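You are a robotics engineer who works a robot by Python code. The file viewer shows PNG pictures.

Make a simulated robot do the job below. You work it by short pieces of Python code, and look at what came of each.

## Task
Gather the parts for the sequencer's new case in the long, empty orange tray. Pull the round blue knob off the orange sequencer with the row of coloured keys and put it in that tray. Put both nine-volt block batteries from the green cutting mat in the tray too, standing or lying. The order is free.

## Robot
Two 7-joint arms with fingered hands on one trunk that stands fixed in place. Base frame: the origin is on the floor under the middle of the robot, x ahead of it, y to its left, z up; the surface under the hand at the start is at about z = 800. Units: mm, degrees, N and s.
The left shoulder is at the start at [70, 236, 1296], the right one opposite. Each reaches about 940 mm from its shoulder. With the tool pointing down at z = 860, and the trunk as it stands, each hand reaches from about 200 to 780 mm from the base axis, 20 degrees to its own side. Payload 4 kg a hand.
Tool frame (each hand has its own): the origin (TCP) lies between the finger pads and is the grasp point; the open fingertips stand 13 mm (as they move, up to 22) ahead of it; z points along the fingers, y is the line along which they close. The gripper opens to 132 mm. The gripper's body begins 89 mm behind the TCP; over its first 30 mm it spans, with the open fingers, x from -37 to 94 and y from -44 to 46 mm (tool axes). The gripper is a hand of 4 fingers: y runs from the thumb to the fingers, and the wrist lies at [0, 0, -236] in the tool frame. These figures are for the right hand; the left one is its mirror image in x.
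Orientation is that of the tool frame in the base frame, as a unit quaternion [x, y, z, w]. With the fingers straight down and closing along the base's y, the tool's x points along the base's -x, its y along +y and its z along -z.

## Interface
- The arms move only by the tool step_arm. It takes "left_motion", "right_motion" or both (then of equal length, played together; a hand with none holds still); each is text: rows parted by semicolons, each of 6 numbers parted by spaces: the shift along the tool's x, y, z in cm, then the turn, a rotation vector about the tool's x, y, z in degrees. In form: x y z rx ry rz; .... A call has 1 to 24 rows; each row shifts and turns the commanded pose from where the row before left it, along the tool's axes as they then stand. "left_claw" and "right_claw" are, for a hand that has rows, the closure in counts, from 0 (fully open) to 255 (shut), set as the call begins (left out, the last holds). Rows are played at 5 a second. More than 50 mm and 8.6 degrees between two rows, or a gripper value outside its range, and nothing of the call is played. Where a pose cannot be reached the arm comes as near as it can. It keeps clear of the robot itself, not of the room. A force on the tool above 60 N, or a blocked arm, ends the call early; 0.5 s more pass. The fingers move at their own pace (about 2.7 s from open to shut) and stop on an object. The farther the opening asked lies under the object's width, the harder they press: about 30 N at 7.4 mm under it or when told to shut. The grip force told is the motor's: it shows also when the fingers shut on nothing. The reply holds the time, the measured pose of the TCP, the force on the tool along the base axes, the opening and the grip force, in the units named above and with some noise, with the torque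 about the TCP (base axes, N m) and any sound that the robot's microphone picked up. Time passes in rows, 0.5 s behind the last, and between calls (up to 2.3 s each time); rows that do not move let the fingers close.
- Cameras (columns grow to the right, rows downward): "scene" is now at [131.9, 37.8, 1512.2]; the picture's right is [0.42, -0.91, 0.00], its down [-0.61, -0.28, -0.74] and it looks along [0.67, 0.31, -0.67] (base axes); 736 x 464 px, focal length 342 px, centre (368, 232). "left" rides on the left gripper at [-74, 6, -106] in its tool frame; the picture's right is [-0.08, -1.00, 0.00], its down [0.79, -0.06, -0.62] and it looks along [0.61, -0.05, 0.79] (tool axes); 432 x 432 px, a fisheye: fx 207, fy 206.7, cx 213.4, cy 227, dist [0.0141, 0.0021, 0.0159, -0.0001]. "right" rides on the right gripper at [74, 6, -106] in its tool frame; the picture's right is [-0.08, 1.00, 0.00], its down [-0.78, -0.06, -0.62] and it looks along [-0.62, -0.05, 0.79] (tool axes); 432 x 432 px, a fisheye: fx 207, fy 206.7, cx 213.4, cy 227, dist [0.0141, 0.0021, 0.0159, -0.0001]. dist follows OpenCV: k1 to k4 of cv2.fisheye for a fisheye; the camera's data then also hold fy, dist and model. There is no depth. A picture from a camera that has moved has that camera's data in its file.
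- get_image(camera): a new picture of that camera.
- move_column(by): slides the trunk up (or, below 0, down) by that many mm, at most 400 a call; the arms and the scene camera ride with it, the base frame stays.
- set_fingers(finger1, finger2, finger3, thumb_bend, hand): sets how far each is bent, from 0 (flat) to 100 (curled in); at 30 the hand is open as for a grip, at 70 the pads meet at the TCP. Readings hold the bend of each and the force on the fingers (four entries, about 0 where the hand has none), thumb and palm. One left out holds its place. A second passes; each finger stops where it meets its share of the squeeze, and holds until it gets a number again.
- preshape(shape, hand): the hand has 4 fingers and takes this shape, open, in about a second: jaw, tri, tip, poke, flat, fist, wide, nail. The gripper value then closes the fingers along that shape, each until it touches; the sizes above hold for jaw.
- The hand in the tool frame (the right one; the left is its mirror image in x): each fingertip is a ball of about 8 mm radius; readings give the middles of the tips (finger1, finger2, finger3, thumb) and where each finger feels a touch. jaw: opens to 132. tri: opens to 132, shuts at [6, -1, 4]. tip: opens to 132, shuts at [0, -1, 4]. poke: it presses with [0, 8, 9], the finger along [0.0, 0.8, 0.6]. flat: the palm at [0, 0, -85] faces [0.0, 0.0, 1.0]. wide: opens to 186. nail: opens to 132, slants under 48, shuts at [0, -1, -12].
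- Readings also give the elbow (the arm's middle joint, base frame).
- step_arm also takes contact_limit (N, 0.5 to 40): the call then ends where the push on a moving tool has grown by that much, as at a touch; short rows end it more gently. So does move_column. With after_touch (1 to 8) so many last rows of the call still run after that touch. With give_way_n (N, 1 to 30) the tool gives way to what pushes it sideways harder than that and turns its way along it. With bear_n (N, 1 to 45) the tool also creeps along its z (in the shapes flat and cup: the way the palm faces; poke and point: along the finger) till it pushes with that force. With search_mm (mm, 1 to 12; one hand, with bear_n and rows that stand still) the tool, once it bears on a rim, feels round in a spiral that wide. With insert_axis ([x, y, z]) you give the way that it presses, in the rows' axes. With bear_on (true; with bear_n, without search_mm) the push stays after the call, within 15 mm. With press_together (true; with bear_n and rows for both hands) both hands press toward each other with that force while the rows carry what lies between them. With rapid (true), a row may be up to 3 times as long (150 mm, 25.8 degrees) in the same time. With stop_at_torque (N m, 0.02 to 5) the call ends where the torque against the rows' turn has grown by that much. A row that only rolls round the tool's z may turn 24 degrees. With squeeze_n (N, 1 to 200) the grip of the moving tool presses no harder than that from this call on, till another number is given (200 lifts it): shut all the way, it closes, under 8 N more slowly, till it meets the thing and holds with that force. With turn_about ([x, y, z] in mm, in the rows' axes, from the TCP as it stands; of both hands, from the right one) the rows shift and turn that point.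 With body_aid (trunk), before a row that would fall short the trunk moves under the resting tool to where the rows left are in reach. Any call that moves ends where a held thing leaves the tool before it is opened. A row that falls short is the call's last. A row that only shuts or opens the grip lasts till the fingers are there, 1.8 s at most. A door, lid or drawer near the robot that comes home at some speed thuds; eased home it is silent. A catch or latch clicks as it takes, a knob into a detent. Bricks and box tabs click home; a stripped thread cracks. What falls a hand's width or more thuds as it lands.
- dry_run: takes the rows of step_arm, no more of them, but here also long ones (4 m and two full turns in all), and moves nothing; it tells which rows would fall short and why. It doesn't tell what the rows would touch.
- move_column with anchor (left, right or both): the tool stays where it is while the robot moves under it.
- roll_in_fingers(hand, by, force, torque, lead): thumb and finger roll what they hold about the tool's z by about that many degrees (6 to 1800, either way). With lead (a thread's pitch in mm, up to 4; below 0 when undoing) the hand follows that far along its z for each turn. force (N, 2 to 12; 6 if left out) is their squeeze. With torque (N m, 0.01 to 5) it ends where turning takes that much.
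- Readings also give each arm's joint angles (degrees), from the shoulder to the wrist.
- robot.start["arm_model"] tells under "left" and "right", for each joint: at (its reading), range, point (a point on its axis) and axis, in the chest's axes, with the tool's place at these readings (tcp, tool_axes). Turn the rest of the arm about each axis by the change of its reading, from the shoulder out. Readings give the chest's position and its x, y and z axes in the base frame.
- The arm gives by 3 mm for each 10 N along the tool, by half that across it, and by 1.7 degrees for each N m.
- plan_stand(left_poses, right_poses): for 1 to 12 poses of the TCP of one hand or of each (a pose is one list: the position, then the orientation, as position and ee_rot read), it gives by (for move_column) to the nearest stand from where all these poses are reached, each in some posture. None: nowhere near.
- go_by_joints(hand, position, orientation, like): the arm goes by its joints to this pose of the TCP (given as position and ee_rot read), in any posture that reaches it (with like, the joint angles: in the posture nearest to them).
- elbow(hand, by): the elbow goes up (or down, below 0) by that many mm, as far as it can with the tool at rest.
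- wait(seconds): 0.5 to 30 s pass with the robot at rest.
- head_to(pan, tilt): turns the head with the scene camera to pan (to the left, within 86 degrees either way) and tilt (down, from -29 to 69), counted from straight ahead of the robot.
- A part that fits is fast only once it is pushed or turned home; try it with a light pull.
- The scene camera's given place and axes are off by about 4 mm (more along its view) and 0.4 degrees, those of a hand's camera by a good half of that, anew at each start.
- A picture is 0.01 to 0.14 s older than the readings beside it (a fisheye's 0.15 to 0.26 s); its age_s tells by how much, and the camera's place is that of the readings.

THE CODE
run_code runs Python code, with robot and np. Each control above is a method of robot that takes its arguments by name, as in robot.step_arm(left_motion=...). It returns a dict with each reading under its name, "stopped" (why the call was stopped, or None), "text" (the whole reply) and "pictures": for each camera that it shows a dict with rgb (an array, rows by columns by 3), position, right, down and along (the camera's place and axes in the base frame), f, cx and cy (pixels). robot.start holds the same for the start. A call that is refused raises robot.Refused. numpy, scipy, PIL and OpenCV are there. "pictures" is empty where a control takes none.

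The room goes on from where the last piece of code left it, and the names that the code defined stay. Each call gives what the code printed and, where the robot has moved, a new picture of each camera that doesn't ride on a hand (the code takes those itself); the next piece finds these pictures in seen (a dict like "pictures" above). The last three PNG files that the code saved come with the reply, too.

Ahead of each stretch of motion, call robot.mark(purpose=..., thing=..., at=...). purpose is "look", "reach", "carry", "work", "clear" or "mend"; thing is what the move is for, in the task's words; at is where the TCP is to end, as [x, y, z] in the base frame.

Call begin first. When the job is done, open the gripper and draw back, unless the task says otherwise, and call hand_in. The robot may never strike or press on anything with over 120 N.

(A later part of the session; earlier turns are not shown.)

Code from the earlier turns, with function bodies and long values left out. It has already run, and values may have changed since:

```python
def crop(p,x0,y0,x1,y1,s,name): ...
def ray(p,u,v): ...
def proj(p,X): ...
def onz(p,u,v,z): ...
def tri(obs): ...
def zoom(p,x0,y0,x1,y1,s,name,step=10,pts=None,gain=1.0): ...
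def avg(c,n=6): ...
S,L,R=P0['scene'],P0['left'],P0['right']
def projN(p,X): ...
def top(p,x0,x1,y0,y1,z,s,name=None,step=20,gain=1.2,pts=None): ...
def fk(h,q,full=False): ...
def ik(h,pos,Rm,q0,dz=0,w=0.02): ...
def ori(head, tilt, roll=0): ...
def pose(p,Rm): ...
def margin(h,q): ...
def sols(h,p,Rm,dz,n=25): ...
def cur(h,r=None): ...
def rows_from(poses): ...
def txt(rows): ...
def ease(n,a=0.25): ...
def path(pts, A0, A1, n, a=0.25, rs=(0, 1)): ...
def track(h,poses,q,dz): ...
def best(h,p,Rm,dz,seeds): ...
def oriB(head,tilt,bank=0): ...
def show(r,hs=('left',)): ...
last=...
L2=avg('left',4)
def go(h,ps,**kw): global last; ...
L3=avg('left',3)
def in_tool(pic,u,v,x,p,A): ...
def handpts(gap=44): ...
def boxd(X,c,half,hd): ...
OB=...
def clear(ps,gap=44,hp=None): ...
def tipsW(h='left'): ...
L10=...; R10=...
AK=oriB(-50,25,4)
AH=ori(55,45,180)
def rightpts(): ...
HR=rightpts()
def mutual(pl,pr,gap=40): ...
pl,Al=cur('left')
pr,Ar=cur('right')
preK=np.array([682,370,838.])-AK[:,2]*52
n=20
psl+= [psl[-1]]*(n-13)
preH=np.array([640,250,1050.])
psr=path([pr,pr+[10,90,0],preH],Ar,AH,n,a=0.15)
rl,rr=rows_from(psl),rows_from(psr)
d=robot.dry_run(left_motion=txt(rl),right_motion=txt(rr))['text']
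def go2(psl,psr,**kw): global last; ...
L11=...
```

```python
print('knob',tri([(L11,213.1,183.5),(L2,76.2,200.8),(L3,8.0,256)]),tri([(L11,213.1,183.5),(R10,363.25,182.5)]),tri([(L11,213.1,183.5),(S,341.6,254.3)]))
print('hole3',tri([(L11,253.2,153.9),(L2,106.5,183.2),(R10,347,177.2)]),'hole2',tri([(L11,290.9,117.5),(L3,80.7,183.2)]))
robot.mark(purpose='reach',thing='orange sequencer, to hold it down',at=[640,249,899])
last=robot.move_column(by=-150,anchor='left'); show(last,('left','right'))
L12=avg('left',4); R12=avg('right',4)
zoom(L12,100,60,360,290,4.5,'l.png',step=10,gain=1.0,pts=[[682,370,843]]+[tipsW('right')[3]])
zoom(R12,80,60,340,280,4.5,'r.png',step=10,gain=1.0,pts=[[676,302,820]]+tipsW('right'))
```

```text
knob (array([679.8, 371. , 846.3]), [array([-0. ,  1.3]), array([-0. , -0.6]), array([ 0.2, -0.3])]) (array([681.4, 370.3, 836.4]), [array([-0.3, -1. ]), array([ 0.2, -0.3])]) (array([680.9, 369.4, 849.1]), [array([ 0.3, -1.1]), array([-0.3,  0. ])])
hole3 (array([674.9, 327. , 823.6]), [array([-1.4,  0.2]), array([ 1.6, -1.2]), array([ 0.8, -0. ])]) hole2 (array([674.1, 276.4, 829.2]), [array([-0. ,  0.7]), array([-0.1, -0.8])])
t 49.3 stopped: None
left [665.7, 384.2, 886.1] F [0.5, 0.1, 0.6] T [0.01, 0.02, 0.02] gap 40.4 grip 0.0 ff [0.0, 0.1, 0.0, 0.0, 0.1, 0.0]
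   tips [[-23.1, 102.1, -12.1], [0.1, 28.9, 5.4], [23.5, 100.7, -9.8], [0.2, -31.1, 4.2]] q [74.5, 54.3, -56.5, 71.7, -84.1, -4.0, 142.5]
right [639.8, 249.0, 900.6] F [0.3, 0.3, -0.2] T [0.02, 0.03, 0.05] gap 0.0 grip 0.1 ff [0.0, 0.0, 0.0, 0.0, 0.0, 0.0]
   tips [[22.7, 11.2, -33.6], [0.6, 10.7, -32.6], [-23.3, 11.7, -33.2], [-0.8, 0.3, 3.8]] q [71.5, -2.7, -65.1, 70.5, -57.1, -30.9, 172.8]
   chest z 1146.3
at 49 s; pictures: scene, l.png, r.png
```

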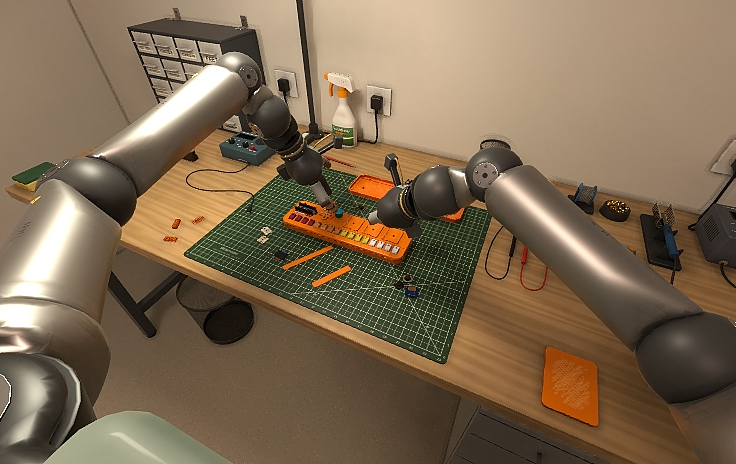

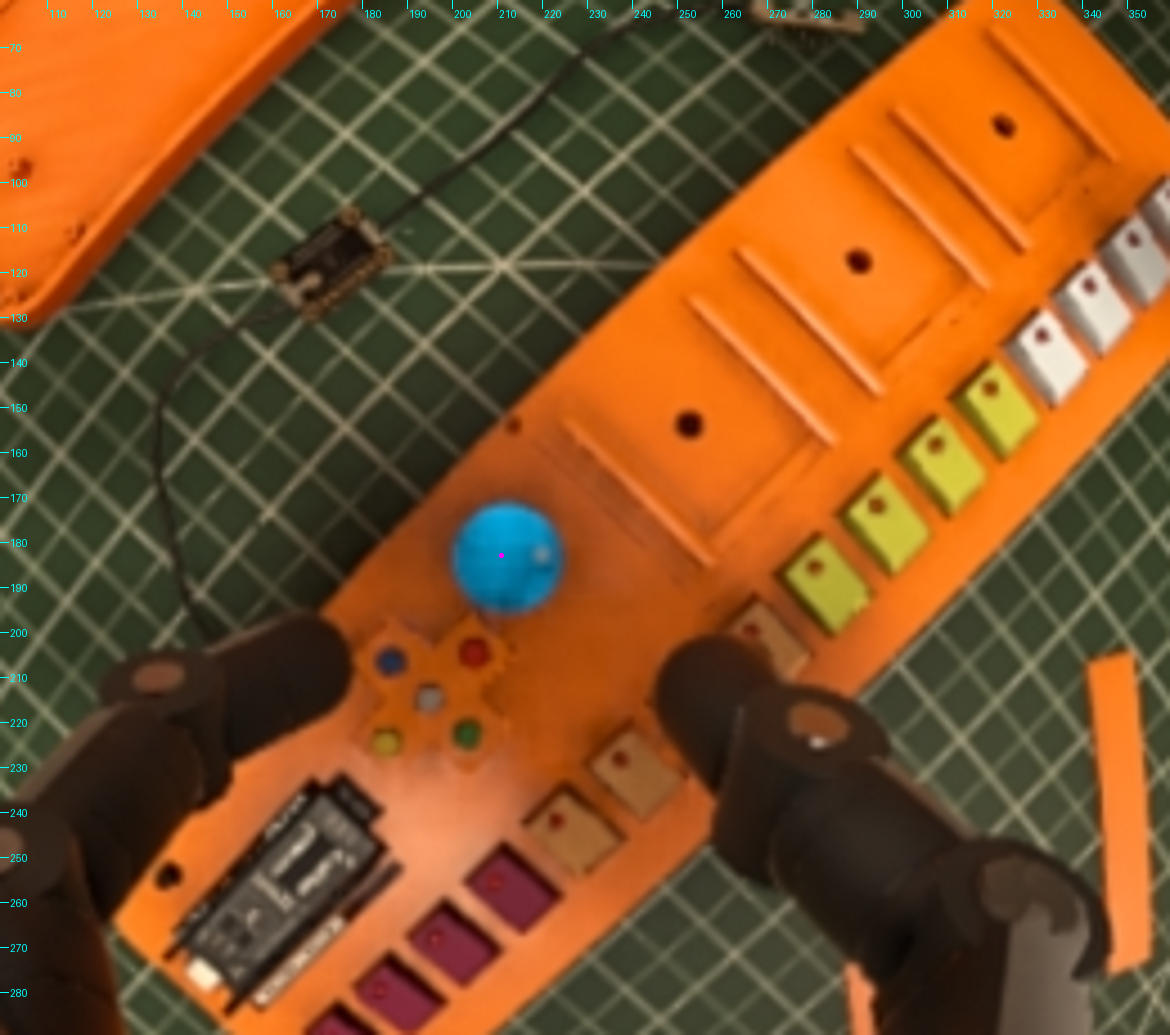

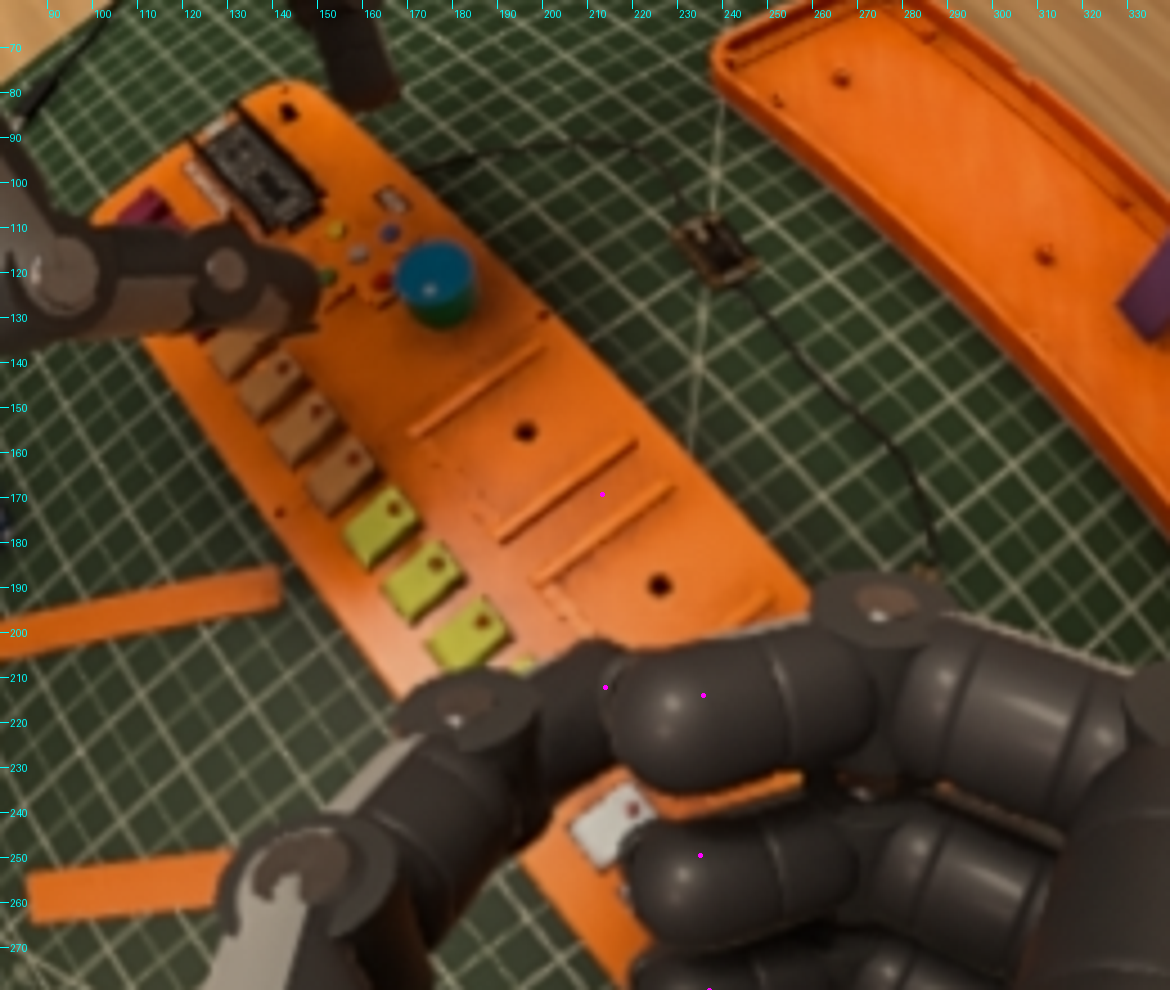

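```python
print('knob',tri([(L12,212.4,183.5),(R12,175.9,120.4)]))
print('hole3',tri([(L12,252.6,154),(R12,196.4,155.4)]),'hole2',tri([(L12,290.4,117.5),(R12,226,189.4)]))
print('red',tri([(L12,204.9,204.7),(R12,164.3,121.7)]),'blue',tri([(L12,186.2,206.6),(R12,166.3,111.3)]),'key',tri([(L12,307.5,158),(R12,176.6,184.8)]))
def cyl(c,r,zs): return [[c[0]+r*np.cos(a),c[1]+r*np.sin(a),z] for z in zs for a in np.linspace(0,2*np.pi,16,endpoint=False)]
K=tri([(L12,212.4,183.5),(R12,175.9,120.4)])[0]
zoom(R12,155,100,200,145,16,'r.png',step=5,gain=1.4,pts=cyl(K,10,[K[2],K[2]-13]))
S12=avg('scene',6); u,v=proj(S12,K).astype(int)
zoom(S12,u-25,v-20,u+25,v+20,18,'s.png',step=5,gain=1.3,pts=cyl(K,10,[K[2],K[2]-13])[::2])
pr,Ar=cur('right')
tH=np.array([675,302,830.])-AH@np.array([-0.8,0.3,3.8]); print(tH)
psr=path([pr,tH+[-3,-4,45],tH+[0,0,10]],Ar,AH,8,a=0.35)
print(robot.dry_run(right_motion=txt(rows_from(psr+[(tH-[0,0,8],AH)])))['text'])
pl,Al=cur('left')
t=np.array([681,371,836.])
ps=path([pl,t],Al,AK,4)+path([t,t+[0,0,60],[842,350,900],[842,350,816]],AK,oriB(-5,27,6),12)[1:]
print(robot.dry_run(left_motion=txt(rows_from(ps)))['text'])
```

```text
knob (array([679.6, 370.3, 837.1]), [array([0.8, 1.5]), array([ 1.2, -0.4])])
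hole3 (array([672.9, 325.4, 823.1]), [array([0.7, 1.5]), array([ 1.3, -0.5])]) hole2 (array([672.8, 273.9, 825.9]), [array([0.9, 1.8]), array([ 1.7, -0.7])])
red (array([671.3, 389.8, 822.8]), [array([0.6, 1.1]), array([ 0.9, -0.3])]) blue (array([682.7, 403.8, 820.9]), [array([0.6, 1.1]), array([ 0.9, -0.3])]) key (array([637.9, 299.4, 850.8]), [array([2.2, 4.2]), array([ 4. , -1.5])])
[673.5 300.4 833.3]
every row is in reach
right fingertips at the last pose, as now bent (base frame): [[678.0, 288.0, 864.0], [668.0, 275.0, 848.0], [659.0, 262.0, 832.0], [675.0, 303.0, 822.0]]
every row is in reach
left fingertips at the last pose, as now bent (base frame): [[865.0, 446.0, 847.0], [846.0, 378.0, 814.0], [826.0, 451.0, 824.0], [841.0, 318.0, 809.0]]
at 49 s; pictures: scene, r.png, s.png
```

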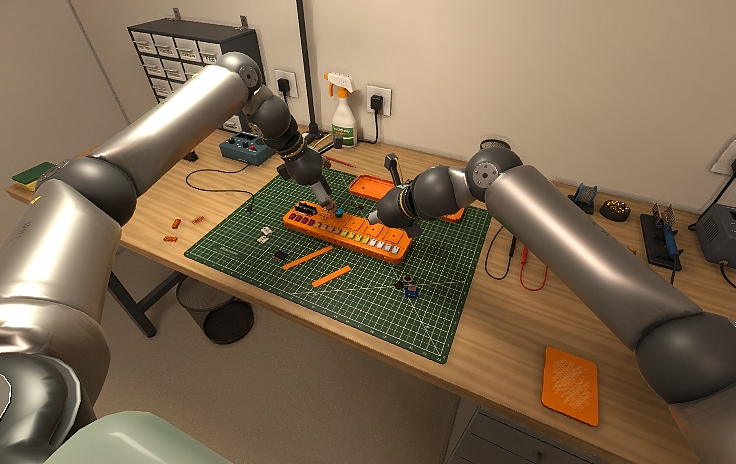

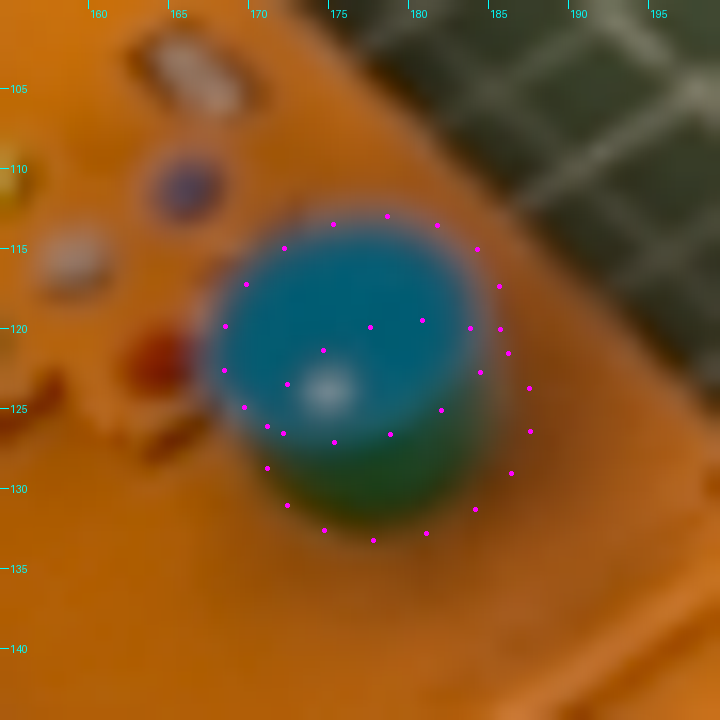

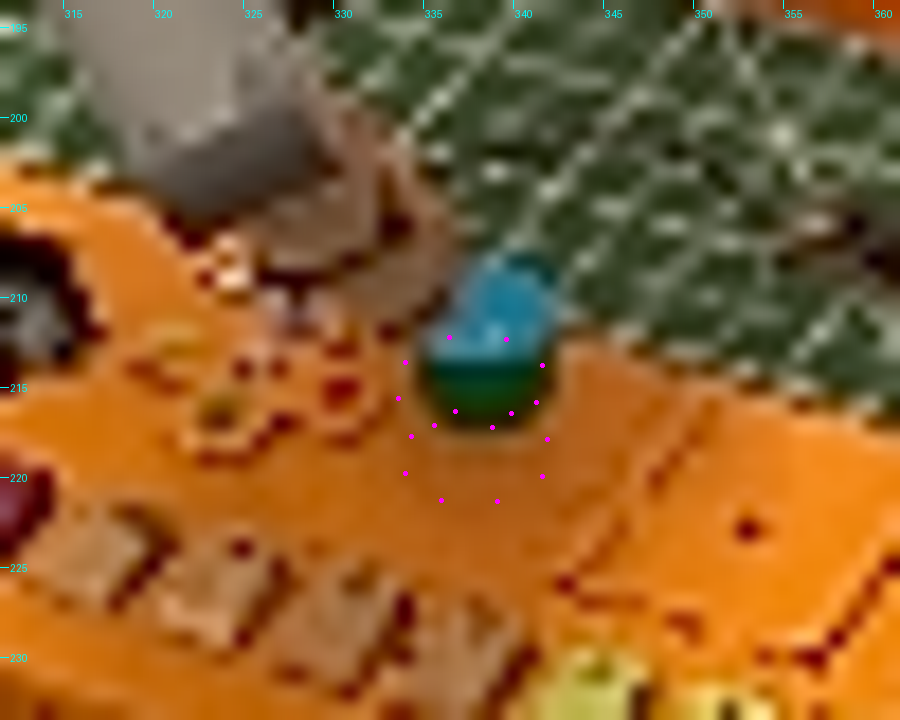

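```python
Kxy=onz(L12,212.4,183.5,842); print(Kxy)
pl,Al=cur('left'); pr,Ar=cur('right')
tK=np.array([Kxy[0],Kxy[1],838.])-AK@np.array([0,-2,4.])
psl=path([pl,tK+[-2,2,25],tK],Al,AK,8,a=0.4)
psr=path([pr,tH+[-3,-4,50],tH+[0,0,12]],Ar,AH,8,a=0.4)
print(mutual(psl,psr))
robot.mark(purpose='reach',thing='round blue knob',at=tK.round().tolist())
go2(psl,psr)
L13=avg('left',4); R13=avg('right',4)
zoom(L13,140,110,340,270,6,'l.png',step=10,gain=1.2,pts=tipsW()+[tipsW('right')[3]])
zoom(R13,100,60,280,240,6,'r.png',step=10,gain=1.2,pts=tipsW()+[tipsW('right')[3],[675,302,822]])
print(tipsW(),tipsW('right'))
```

```text
[680.8 369.6 842. ]
[82, 77, 67, 55, 42, 30, 23, 20, 19]
t 51.3 stopped: None
left [680.1, 372.0, 843.5] F [-1.9, 1.3, 6.7] T [-0.17, 0.12, -0.09] gap 40.0 grip 0.1 ff [0.0, 0.0, 0.1, 0.0, 6.7, 0.0]
   tips [[-23.1, 102.1, -12.1], [0.1, 28.9, 5.4], [23.5, 100.7, -9.8], [-0.2, -29.1, 3.2]] q [76.6, 53.4, -69.2, 69.5, -73.8, 1.2, 142.6]
right [672.1, 299.5, 843.7] F [0.2, 0.5, -0.2] T [-0.02, 0.02, 0.02] gap 0.0 grip 0.1 ff [0.0, 0.0, 0.0, 0.0, 0.0, 0.1]
   tips [[22.7, 11.2, -33.6], [0.6, 10.7, -32.6], [-23.3, 11.7, -33.2], [-0.8, 0.3, 3.8]] q [66.4, -14.7, -60.6, 47.3, -44.9, -29.9, 151.0]
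  > left_touch: [-, -, -, [-4.0, -31.9, 13.7]]
  > left joints allow a turn about the tool's z of: [340.0, -30.0]
  > right joints allow a turn about the tool's z of: [40.0, -360.0]
   chest z 1148.0
aims [681.1 372.1 841.8] [673.5 300.4 845.3]
[array([767.1, 424.9, 870.6]), array([703.8, 389.1, 840.4]), array([740.5, 456.3, 848.5]), array([659. , 352.2, 838.9])] [array([676.7, 286.5, 883.5]), array([667.8, 274.7, 867. ]), array([658.7, 260.1, 850.4]), array([673.6, 301.1, 840.5])]
at 51 s; pictures: scene, l.png, r.png
```

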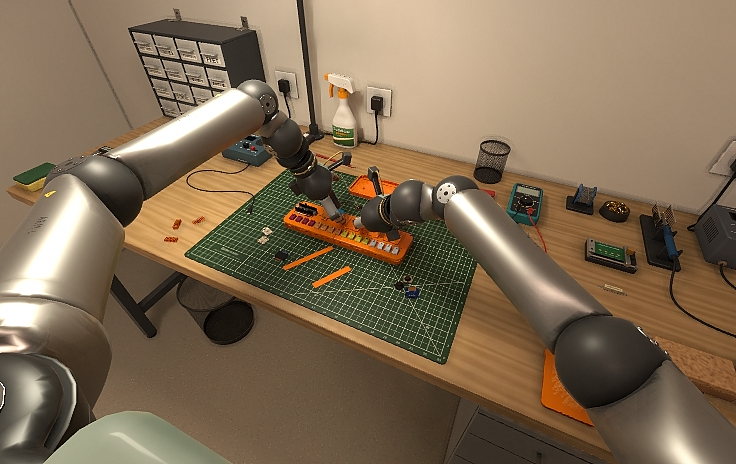

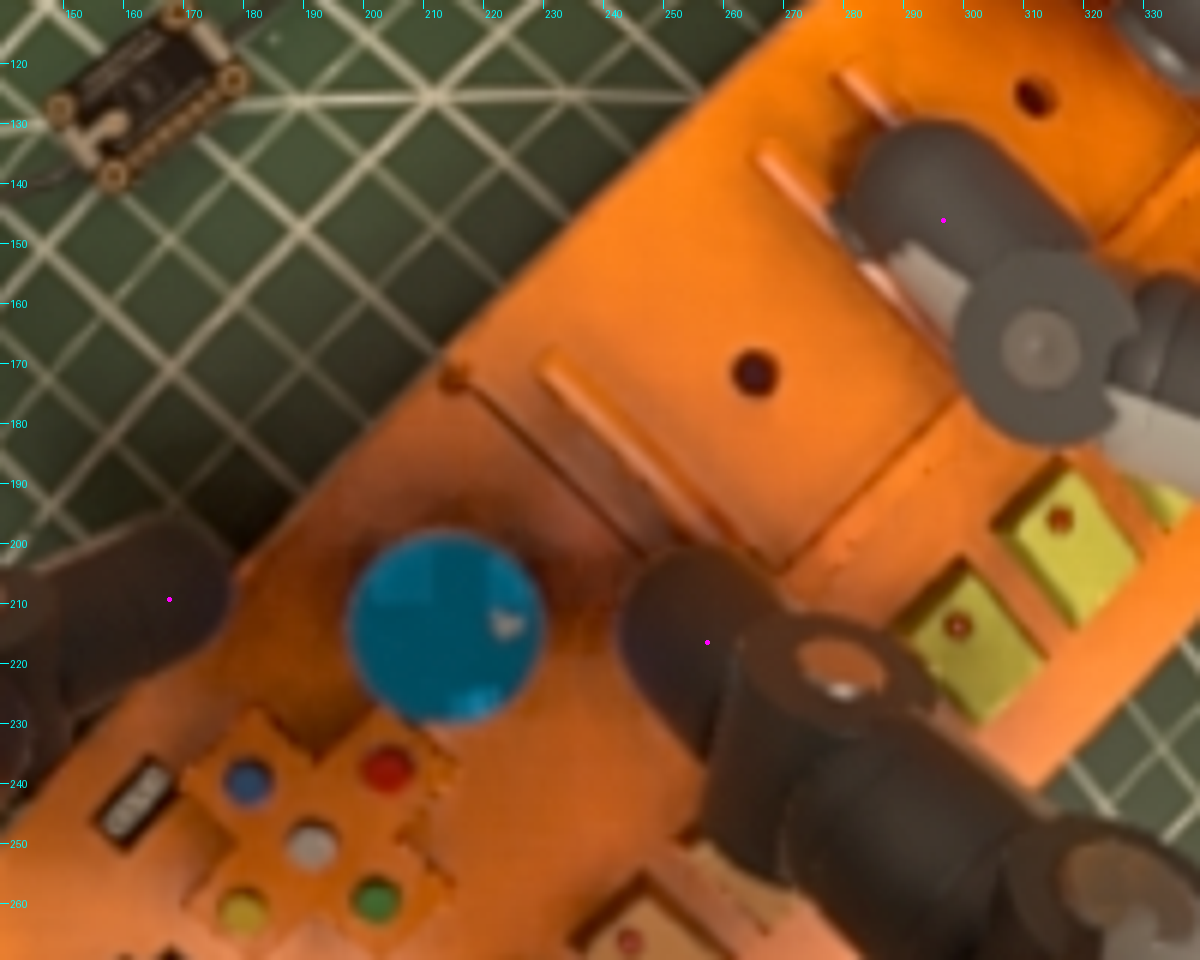

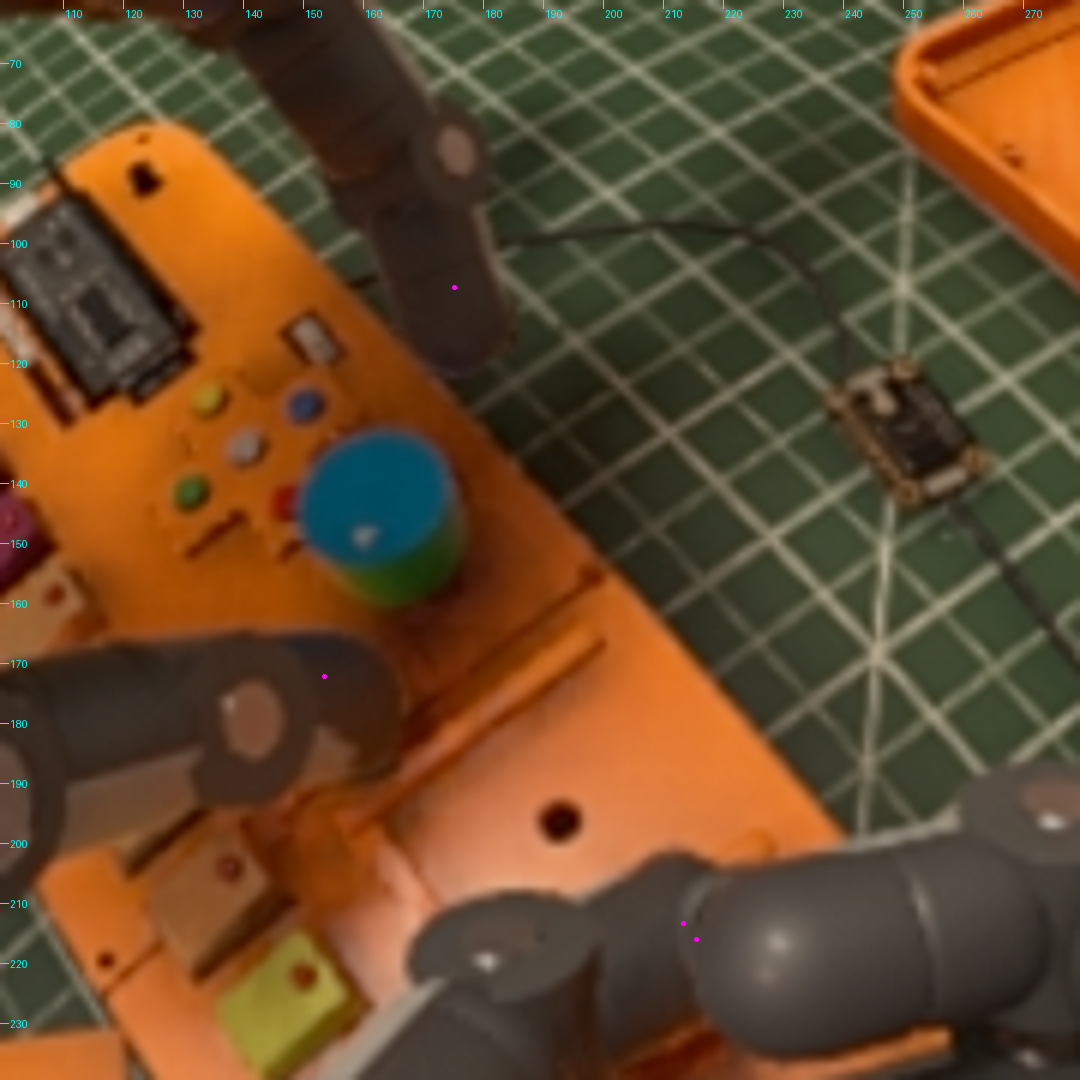

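```python
pr,Ar=cur('right')
rows=rows_from([(pr+[0,0,-d],Ar) for d in [0,3,6,8,10,12,14,16,18,20,22]])
robot.mark(purpose='work',thing='orange sequencer, held down',at=[672,300,832])
last=robot.step_arm(right_motion=txt(rows),contact_limit=4,after_touch=2); show(last,('left','right'))
print(tipsW('right'))
R14=avg('right',2); L14=avg('left',2)
zoom(L14,140,110,340,270,6,'l.png',step=10,gain=1.2)
```

```text
t 53.6 stopped: None
left [680.8, 372.3, 843.8] F [0.1, 3.5, 3.9] T [-0.04, 0.06, -0.05] gap 41.2 grip 0.0 ff [0.0, 0.1, 0.1, 0.0, 4.4, 0.1]
   tips [[-23.1, 102.1, -12.1], [0.1, 28.9, 5.4], [23.5, 100.7, -9.8], [-0.2, -30.4, 4.1]] q [76.7, 53.4, -69.2, 68.9, -73.9, 1.3, 142.3]
right [673.3, 298.2, 839.4] F [-0.1, -3.4, 6.8] T [0.01, -0.03, 0.01] gap 0.0 grip 0.0 ff [0.1, 0.0, 0.0, 0.1, 7.4, 0.0]
   tips [[22.7, 11.2, -33.6], [0.6, 10.7, -32.6], [-23.3, 11.7, -33.2], [-0.6, 0.4, 2.3]] q [65.8, -14.7, -60.7, 47.2, -44.1, -29.8, 150.3]
  > left_touch: [-, -, -, [-3.1, -34.1, 13.6]]
  > right_touch: [-, -, -, [-2.9, -2.3, 10.9]]
  > right joints allow a turn about the tool's z of: [40.0, -360.0]
  > a touch in row 5; it went on from row 9
   chest z 1147.8
[array([677.8, 285.2, 879.1]), array([668.9, 273.4, 862.7]), array([659.8, 258.8, 846.1]), array([674.3, 299. , 837.4])]
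at 54 s; pictures: scene, l.png
```

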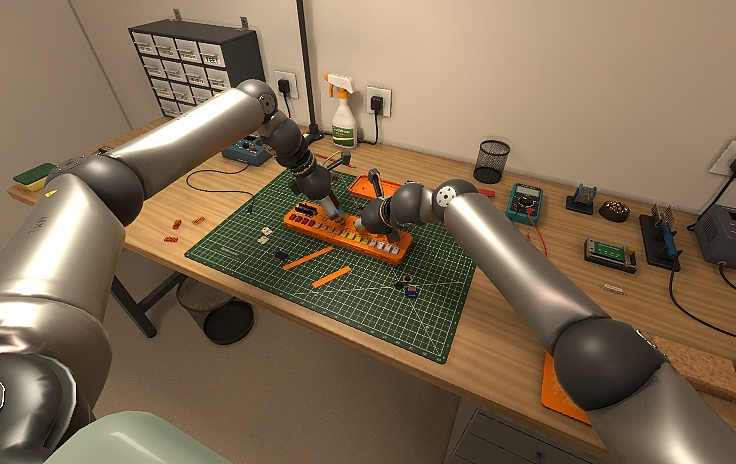

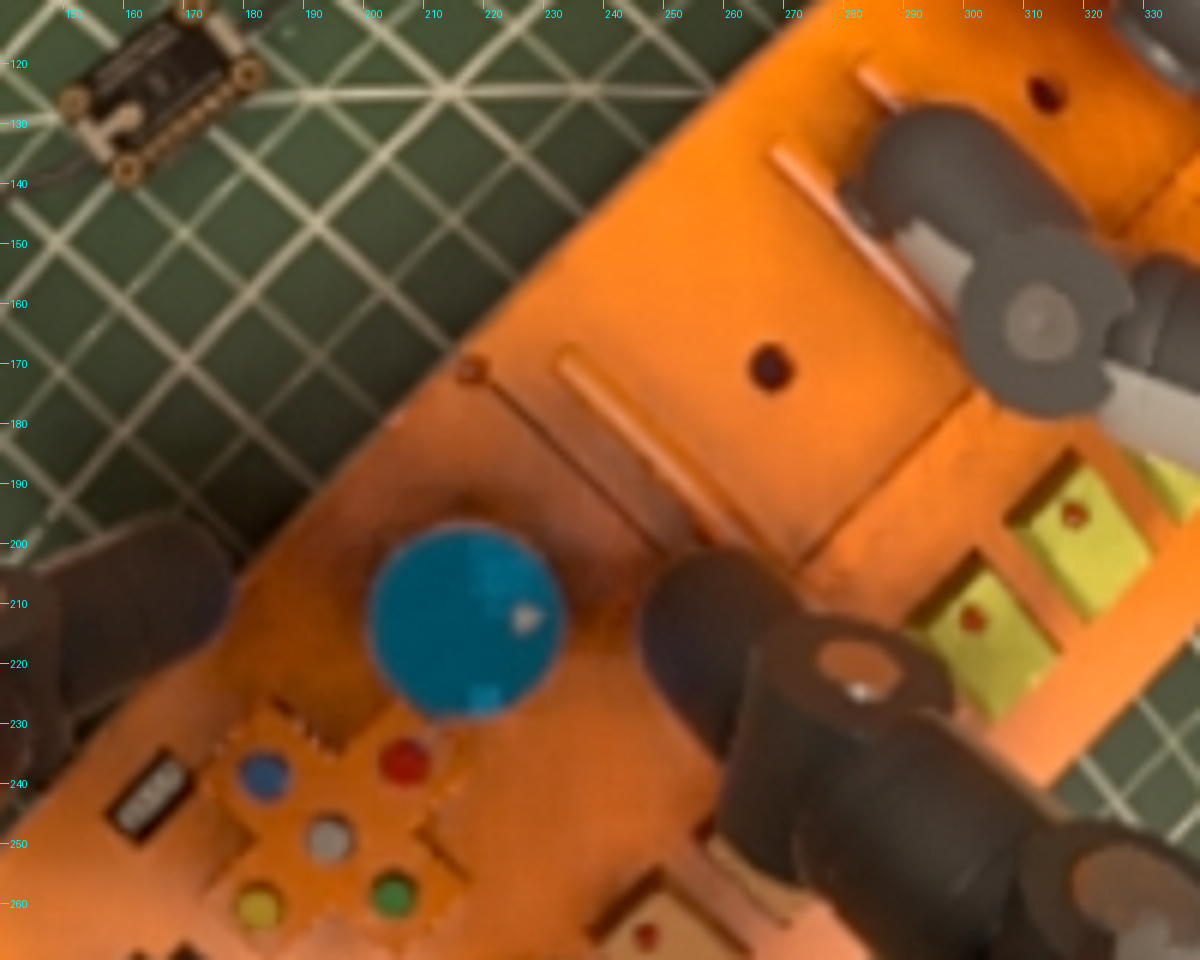

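```python
pr,Ar=cur('right'); pl,Al=cur('left')
psr=[(pr+[0,0,-d],Ar) for d in [0,1.5,3,4.5,4.5,4.5,4.5,4.5]]
psl=[(pl+np.array([0,0,d])-Al[:,1]*d,Al) for d in [0,0.5,0.5,0.5,0.5,0.5,0.5,0.5]]
robot.mark(purpose='reach',thing='round blue knob',at=pl.round().tolist())
go2(psl,psr,left_claw=255,squeeze_n=25)
print(last['left_bend'],last['right_bend']); print(tipsW(),tipsW('right'))
R15=avg('right',2); L15=avg('left',2)
zoom(L15,140,110,340,270,6,'l.png',step=10,gain=1.2)
zoom(R15,100,60,280,240,6,'r.png',step=10,gain=1.2)
```

```text
t 56.2 stopped: None
left [680.6, 371.2, 842.9] F [-1.3, -1.1, 0.4] T [0.02, 0.02, 0.01] gap 15.8 grip 11.1 ff [0.1, 9.6, 0.1, 0.1, 11.7, 0.1]
   tips [[-23.1, 86.1, 0.0], [-0.2, 14.1, 5.8], [23.5, 78.1, 2.9], [0.1, -17.7, 2.6]] q [76.6, 53.3, -69.2, 69.0, -73.7, 1.3, 142.3]
right [672.9, 300.7, 840.3] F [1.7, -2.8, 15.7] T [0.06, -0.12, -0.02] gap 0.0 grip 0.0 ff [0.0, 0.0, 0.0, 0.0, 18.1, 0.0]
   tips [[22.7, 11.2, -33.6], [0.6, 10.7, -32.6], [-23.3, 11.7, -33.2], [0.6, 0.0, 3.0]] q [65.6, -14.8, -60.9, 47.1, -43.2, -29.6, 149.7]
  > left_touch: [-, [1.0, 8.3, 3.7], -, [1.1, -10.7, 4.2]]
  > right_touch: [-, -, -, [-4.3, 2.3, 12.7]]
  > left joints allow a turn about the tool's z of: [340.0, -30.0]
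  > right joints allow a turn about the tool's z of: [40.0, -360.0]
   chest z 1146.7
aims [680.4 372.  844.3] [673.3 298.2 834.9]
[18.0, 67.0, 26.0, 65.0] [81.0, 80.0, 81.0, 34.0]
[array([759.3, 410.3, 858. ]), array([693.3, 378.5, 838.6]), array([727.8, 437.3, 835.1]), array([667.9, 359.1, 839.4])] [array([677.2, 287.3, 879.9]), array([668.4, 275.6, 863.3]), array([659.4, 261.2, 846.5]), array([674.4, 302.8, 838.7])]
at 56 s; pictures: scene, l.png, r.png
```

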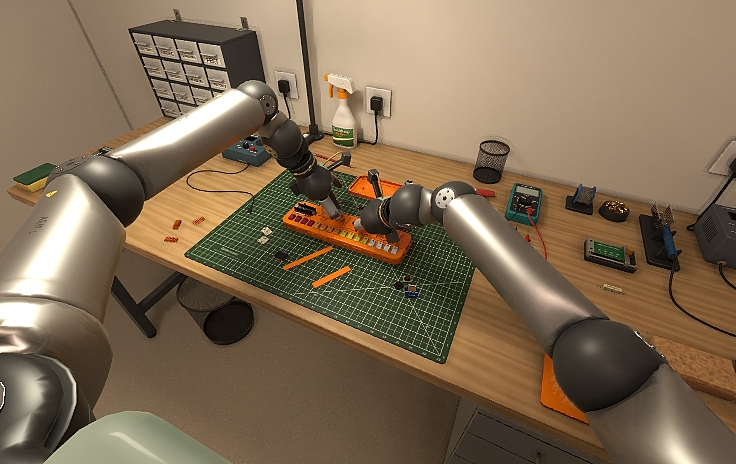

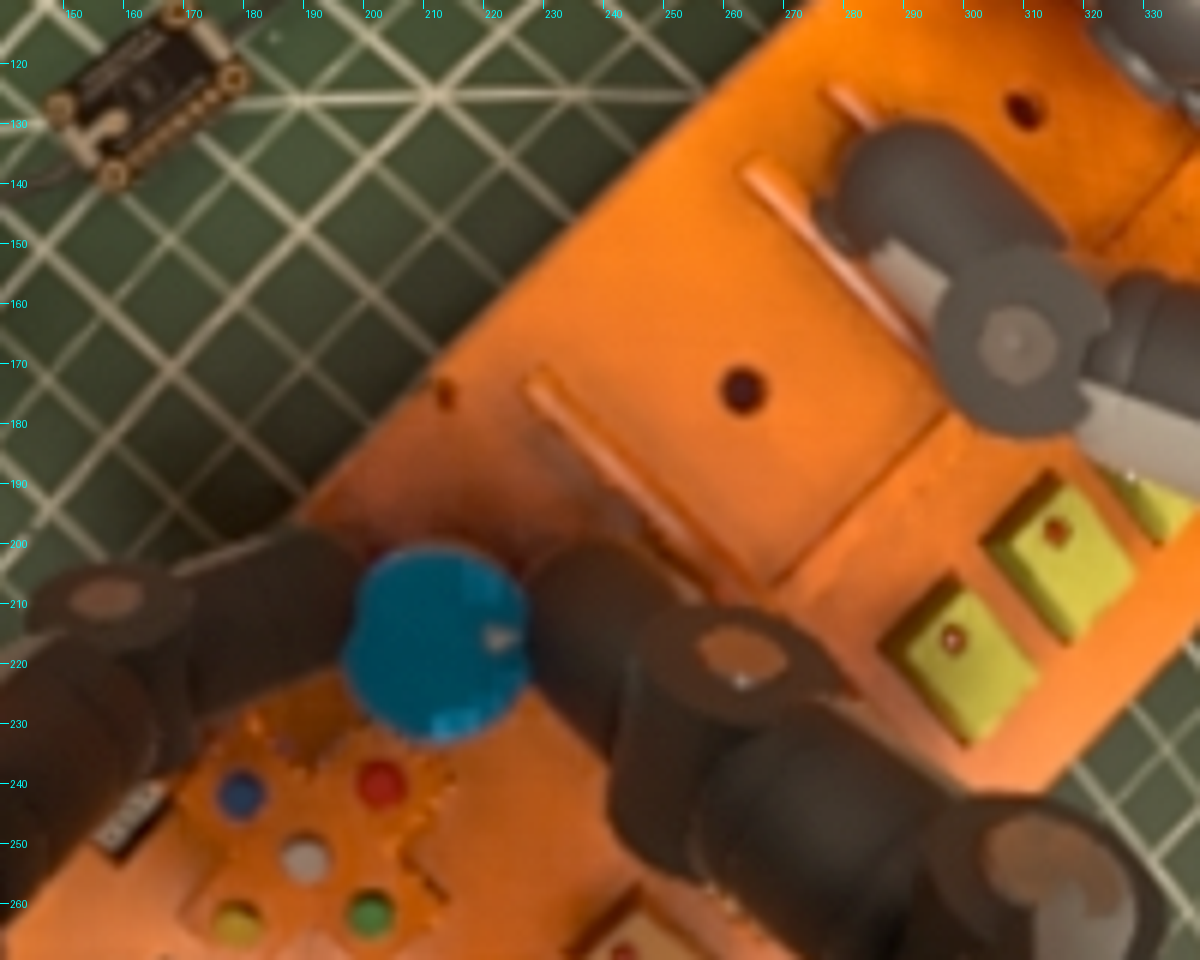

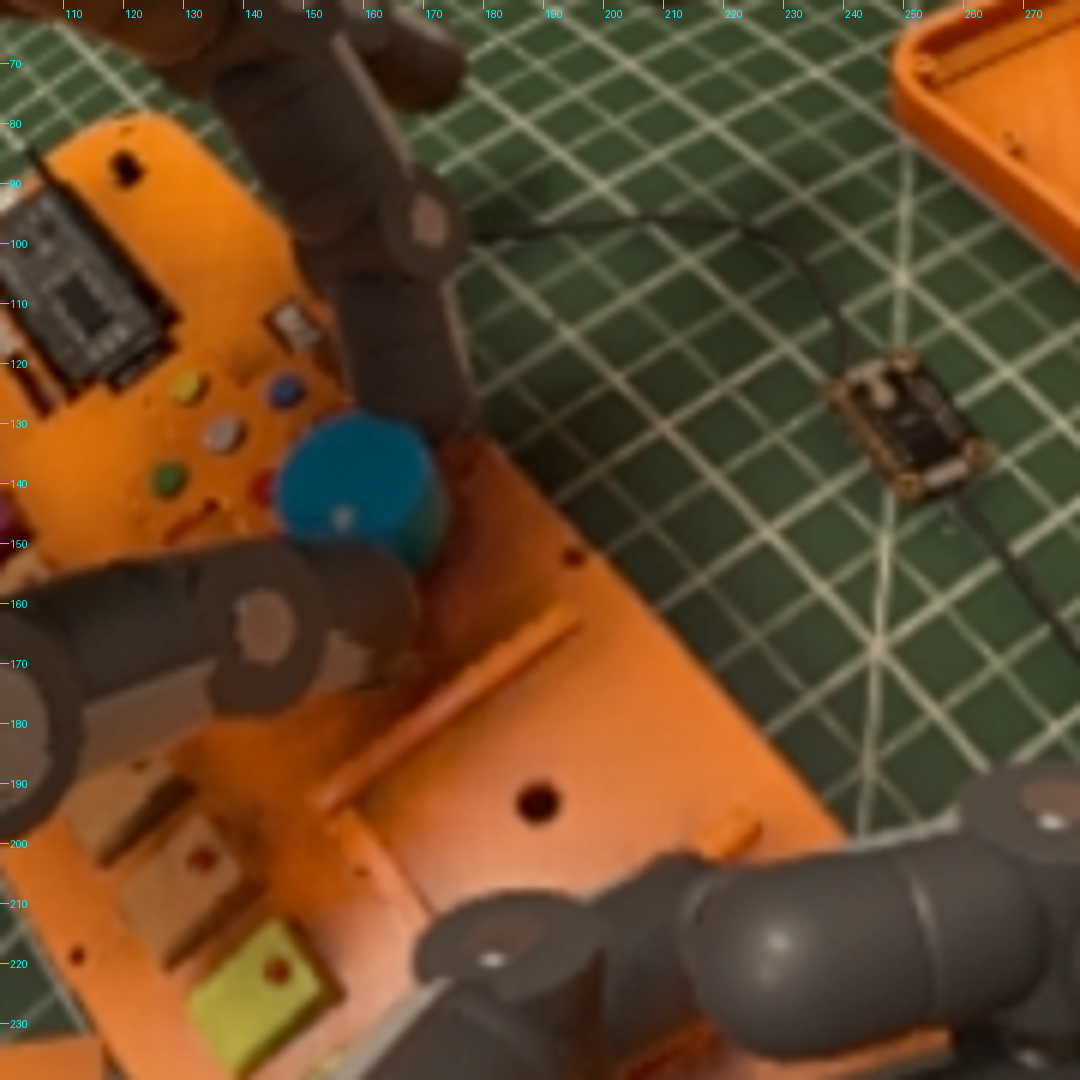

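```python
pl,Al=cur('left')
robot.mark(purpose='work',thing='round blue knob, pulled off',at=(pl+[0,0,25]).round().tolist())
go('left',[(pl+[0,0,d],Al) for d in [0,0,0,1.5,3,4.5,6,7.5,9]]); show(last,('right',))
R16=avg('right',2); L16=avg('left',2)
zoom(L16,140,110,340,270,6,'l.png',step=10,gain=1.2)
zoom(R16,100,60,280,240,6,'r.png',step=10,gain=1.2)
```

```text
t 59.1 stopped: None
left [681.8, 370.6, 853.0] F [0.6, 0.6, 2.7] T [0.02, -0.01, 0.02] gap 15.4 grip 17.7 ff [0.0, 10.9, 0.0, 0.0, 10.0, 0.0]
   tips [[-23.0, 77.1, 4.1], [-0.2, 14.1, 5.8], [23.7, 77.5, 3.7], [-0.4, -17.3, 4.1]] q [77.4, 53.2, -68.9, 69.0, -74.7, 1.2, 142.6]
  > left_touch: [-, [1.5, 8.5, 3.4], -, [0.0, -9.9, 2.8]]
  > right_touch: [-, -, -, [-5.1, 1.2, 14.1]]
  > left joints allow a turn about the tool's z of: [340.0, -30.0]
  > heard: pop
   chest z 1146.7
   aim [680.6 371.2 851.9]
t 59.1 stopped: None
right [672.6, 300.9, 840.8] F [0.3, -2.0, 16.4] T [0.02, -0.11, 0.01] gap 0.0 grip 0.1 ff [0.1, 0.0, 0.0, 0.1, 17.2, 0.0]
   tips [[22.7, 11.2, -33.6], [0.6, 10.7, -32.6], [-23.3, 11.7, -33.2], [0.4, 0.0, 4.2]] q [65.6, -14.8, -60.9, 47.1, -43.2, -29.6, 149.7]
  > left_touch: [-, [1.5, 8.5, 3.4], -, [0.0, -9.9, 2.8]]
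  > right_touch: [-, -, -, [-5.1, 1.2, 14.1]]
  > left joints allow a turn about the tool's z of: [340.0, -30.0]
  > heard: pop
   chest z 1146.7
at 59 s; pictures: scene, l.png, r.png
```

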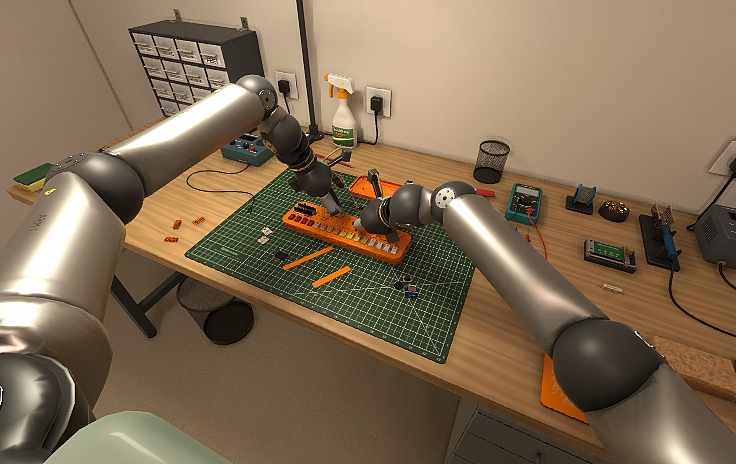

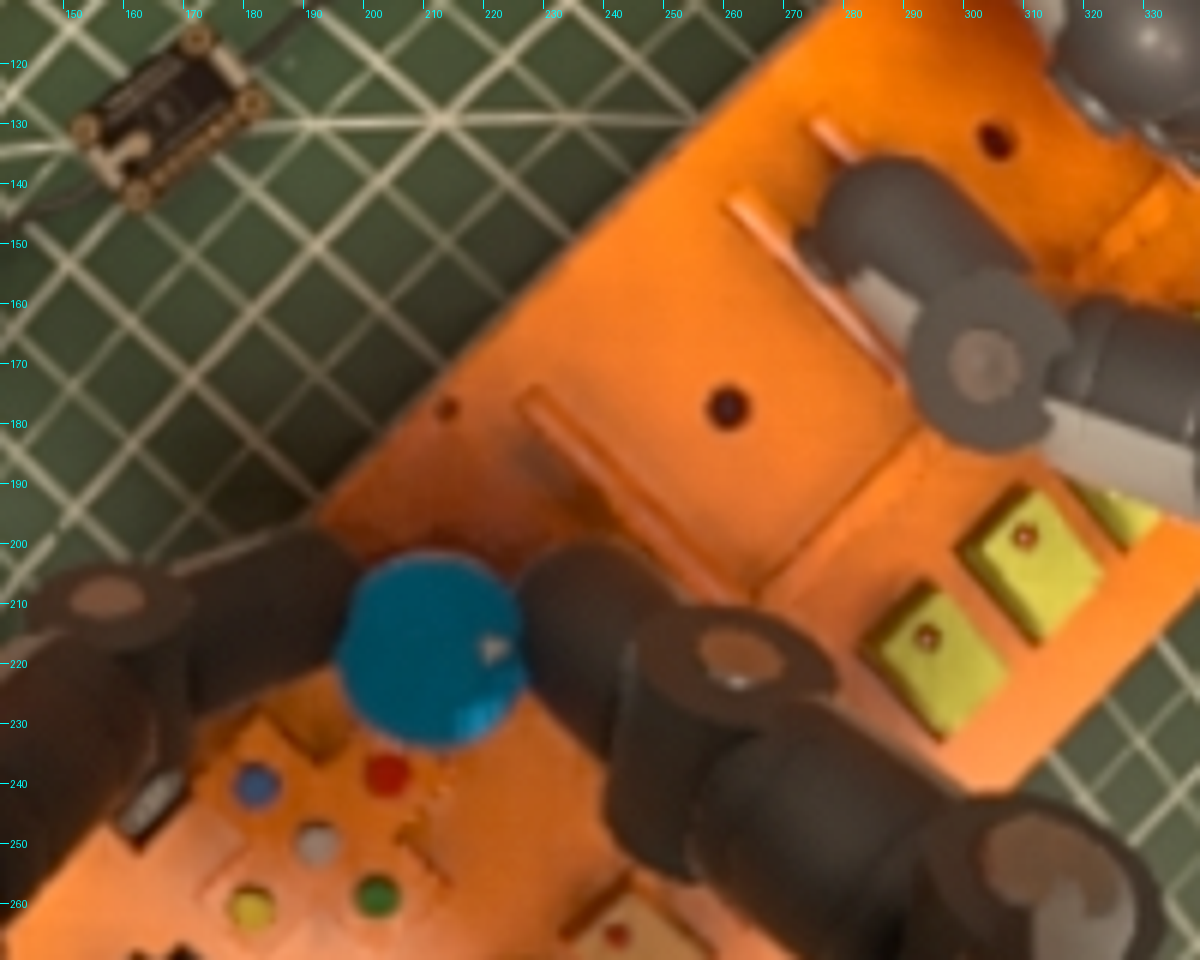

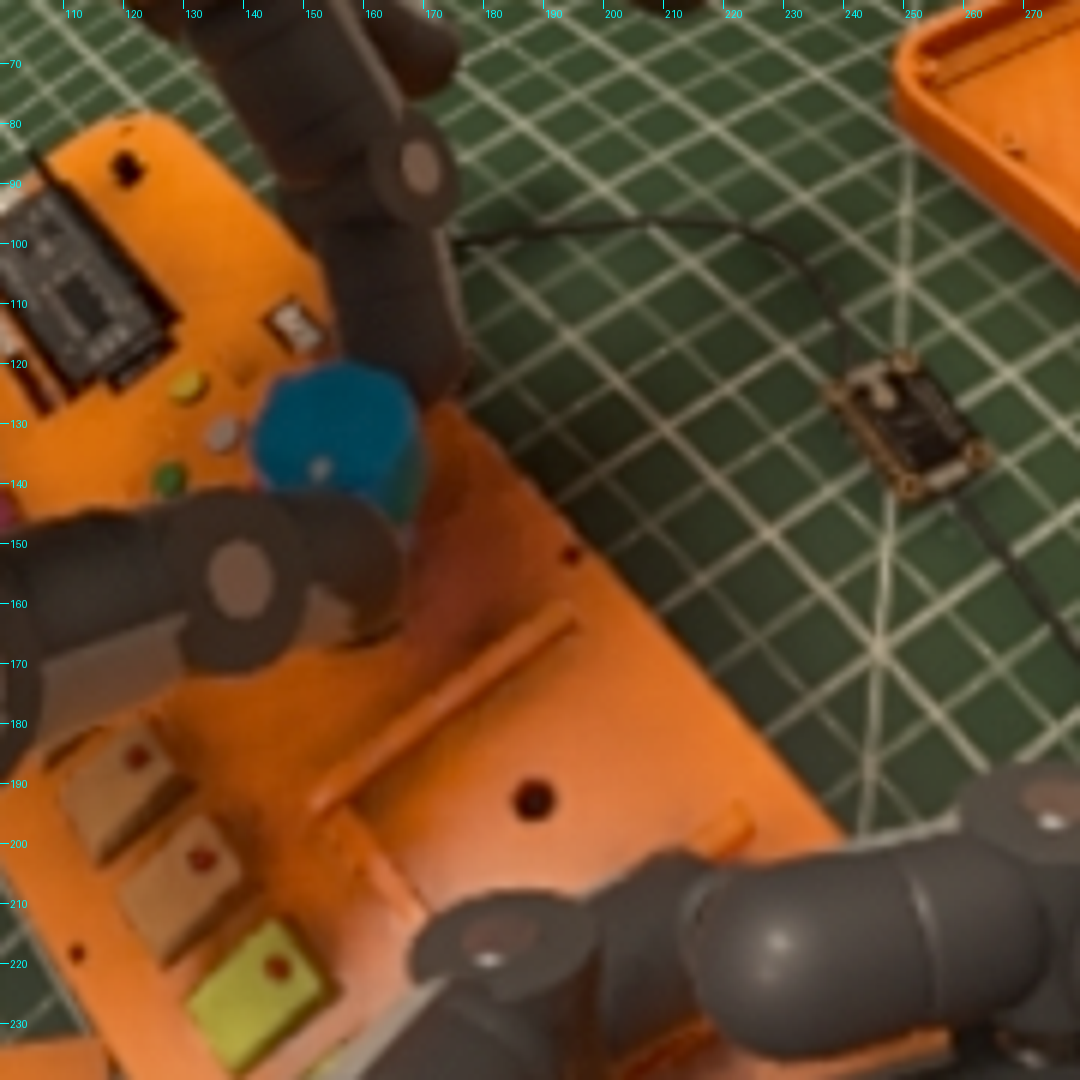

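```python
top(L10,790,920,230,450,806,5,'l.png',gain=1.0,step=10)
top(R15,790,920,230,450,806,5,'r.png',gain=1.0,step=10)
AT=oriB(2,25,6)
pl,Al=cur('left'); pr,Ar=cur('right')
tT=np.array([836,362,834.])
psl=[(pl,Al),(pl+[0,0,6],Al)]+path([pl+[0,0,6],pl+[0,0,80],tT+[0,0,85],tT],Al,AT,15,a=0.3,rs=(0.12,0.85))[1:]
eR=np.array([590,120,960.])
psr=[(pr,Ar)]*3+path([pr,pr+[0,0,60],eR+[30,70,-10],eR],Ar,ori(40,40,180),14,a=0.35,rs=(0.15,1))[1:]
print(len(psl),len(psr),mutual(psl,psr,20)); clear(psl,20); clear(psr,hp=HR)
print(robot.dry_run(left_motion=txt(rows_from(psl+[(tT-[0,0,18],AT)])),right_motion=txt(rows_from(psr+[psr[-1]])))['text'])
```

```text
17 17 [25, 28, 31, 33, 37, 41, 49, 63, 84, 113, 126, 138, 152, 168, 185, 198, 206]
      seq [19, 25, 31, 40, 51, 61, 69, 75, 82, 91, 100, 108, 105, 100, 97, 94, 92]
     keys [21, 25, 31, 40, 52, 68, 85, 101, 116, 129, 142, 152, 152, 149, 146, 142, 139]
    board [29, 33, 37, 44, 53, 63, 74, 85, 96, 106, 108, 107, 103, 100, 99, 96, 94]
     knob [-1, 4, 9, 18, 28, 39, 49, 60, 73, 86, 98, 110, 113, 107, 103, 97, 93]
      mat [39, 45, 51, 60, 71, 81, 89, 92, 92, 88, 82, 72, 59, 46, 34, 25, 19]
     tray [68, 74, 79, 86, 94, 104, 107, 99, 90, 81, 70, 58, 45, 32, 20, 11, 5]
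    green [233, 233, 233, 233, 230, 221, 209, 196, 183, 171, 156, 139, 124, 114, 110, 107, 106]
   purple [168, 169, 171, 172, 174, 168, 159, 142, 126, 109, 94, 81, 65, 51, 42, 37, 34]
      seq [9, 9, 9, 16, 27, 40, 54, 68, 81, 92, 102, 110, 117, 125, 131, 137, 141]
     keys [11, 11, 11, 18, 28, 40, 51, 63, 75, 86, 96, 104, 113, 123, 131, 138, 143]
    board [109, 109, 109, 111, 115, 125, 140, 160, 182, 204, 227, 250, 271, 289, 303, 314, 321]
     knob [47, 47, 47, 48, 53, 64, 80, 101, 124, 148, 171, 194, 216, 235, 249, 260, 268]
      mat [29, 29, 29, 36, 47, 60, 74, 88, 101, 112, 122, 130, 137, 141, 144, 146, 147]
     tray [114, 114, 114, 118, 125, 134, 147, 163, 178, 191, 204, 216, 227, 236, 242, 247, 250]
    green [144, 144, 144, 146, 148, 153, 162, 173, 186, 200, 214, 227, 237, 247, 255, 261, 265]
   purple [127, 127, 127, 130, 135, 144, 157, 173, 192, 204, 219, 235, 250, 264, 275, 284, 290]
right hand would fall short: row 12, 13, 14, 15, 16 (row 12: joint 5, 7 at its end (1 is at the shoulder); short by 25.0 mm and 2.0 degrees; another posture of the arm reaches the last pose; with body_aid the robot looks for a place from which the rows are in reach)
left fingertips at the last pose, as now bent (base frame): [[854.0, 441.0, 829.0], [836.0, 379.0, 812.0], [812.0, 441.0, 810.0], [836.0, 348.0, 810.0]]
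right fingertips at the last pose, as now bent (base frame): [[596.0, 110.0, 993.0], [583.0, 99.0, 978.0], [569.0, 87.0, 964.0], [594.0, 122.0, 950.0]]
at 59 s; pictures: scene, l.png, r.png
```

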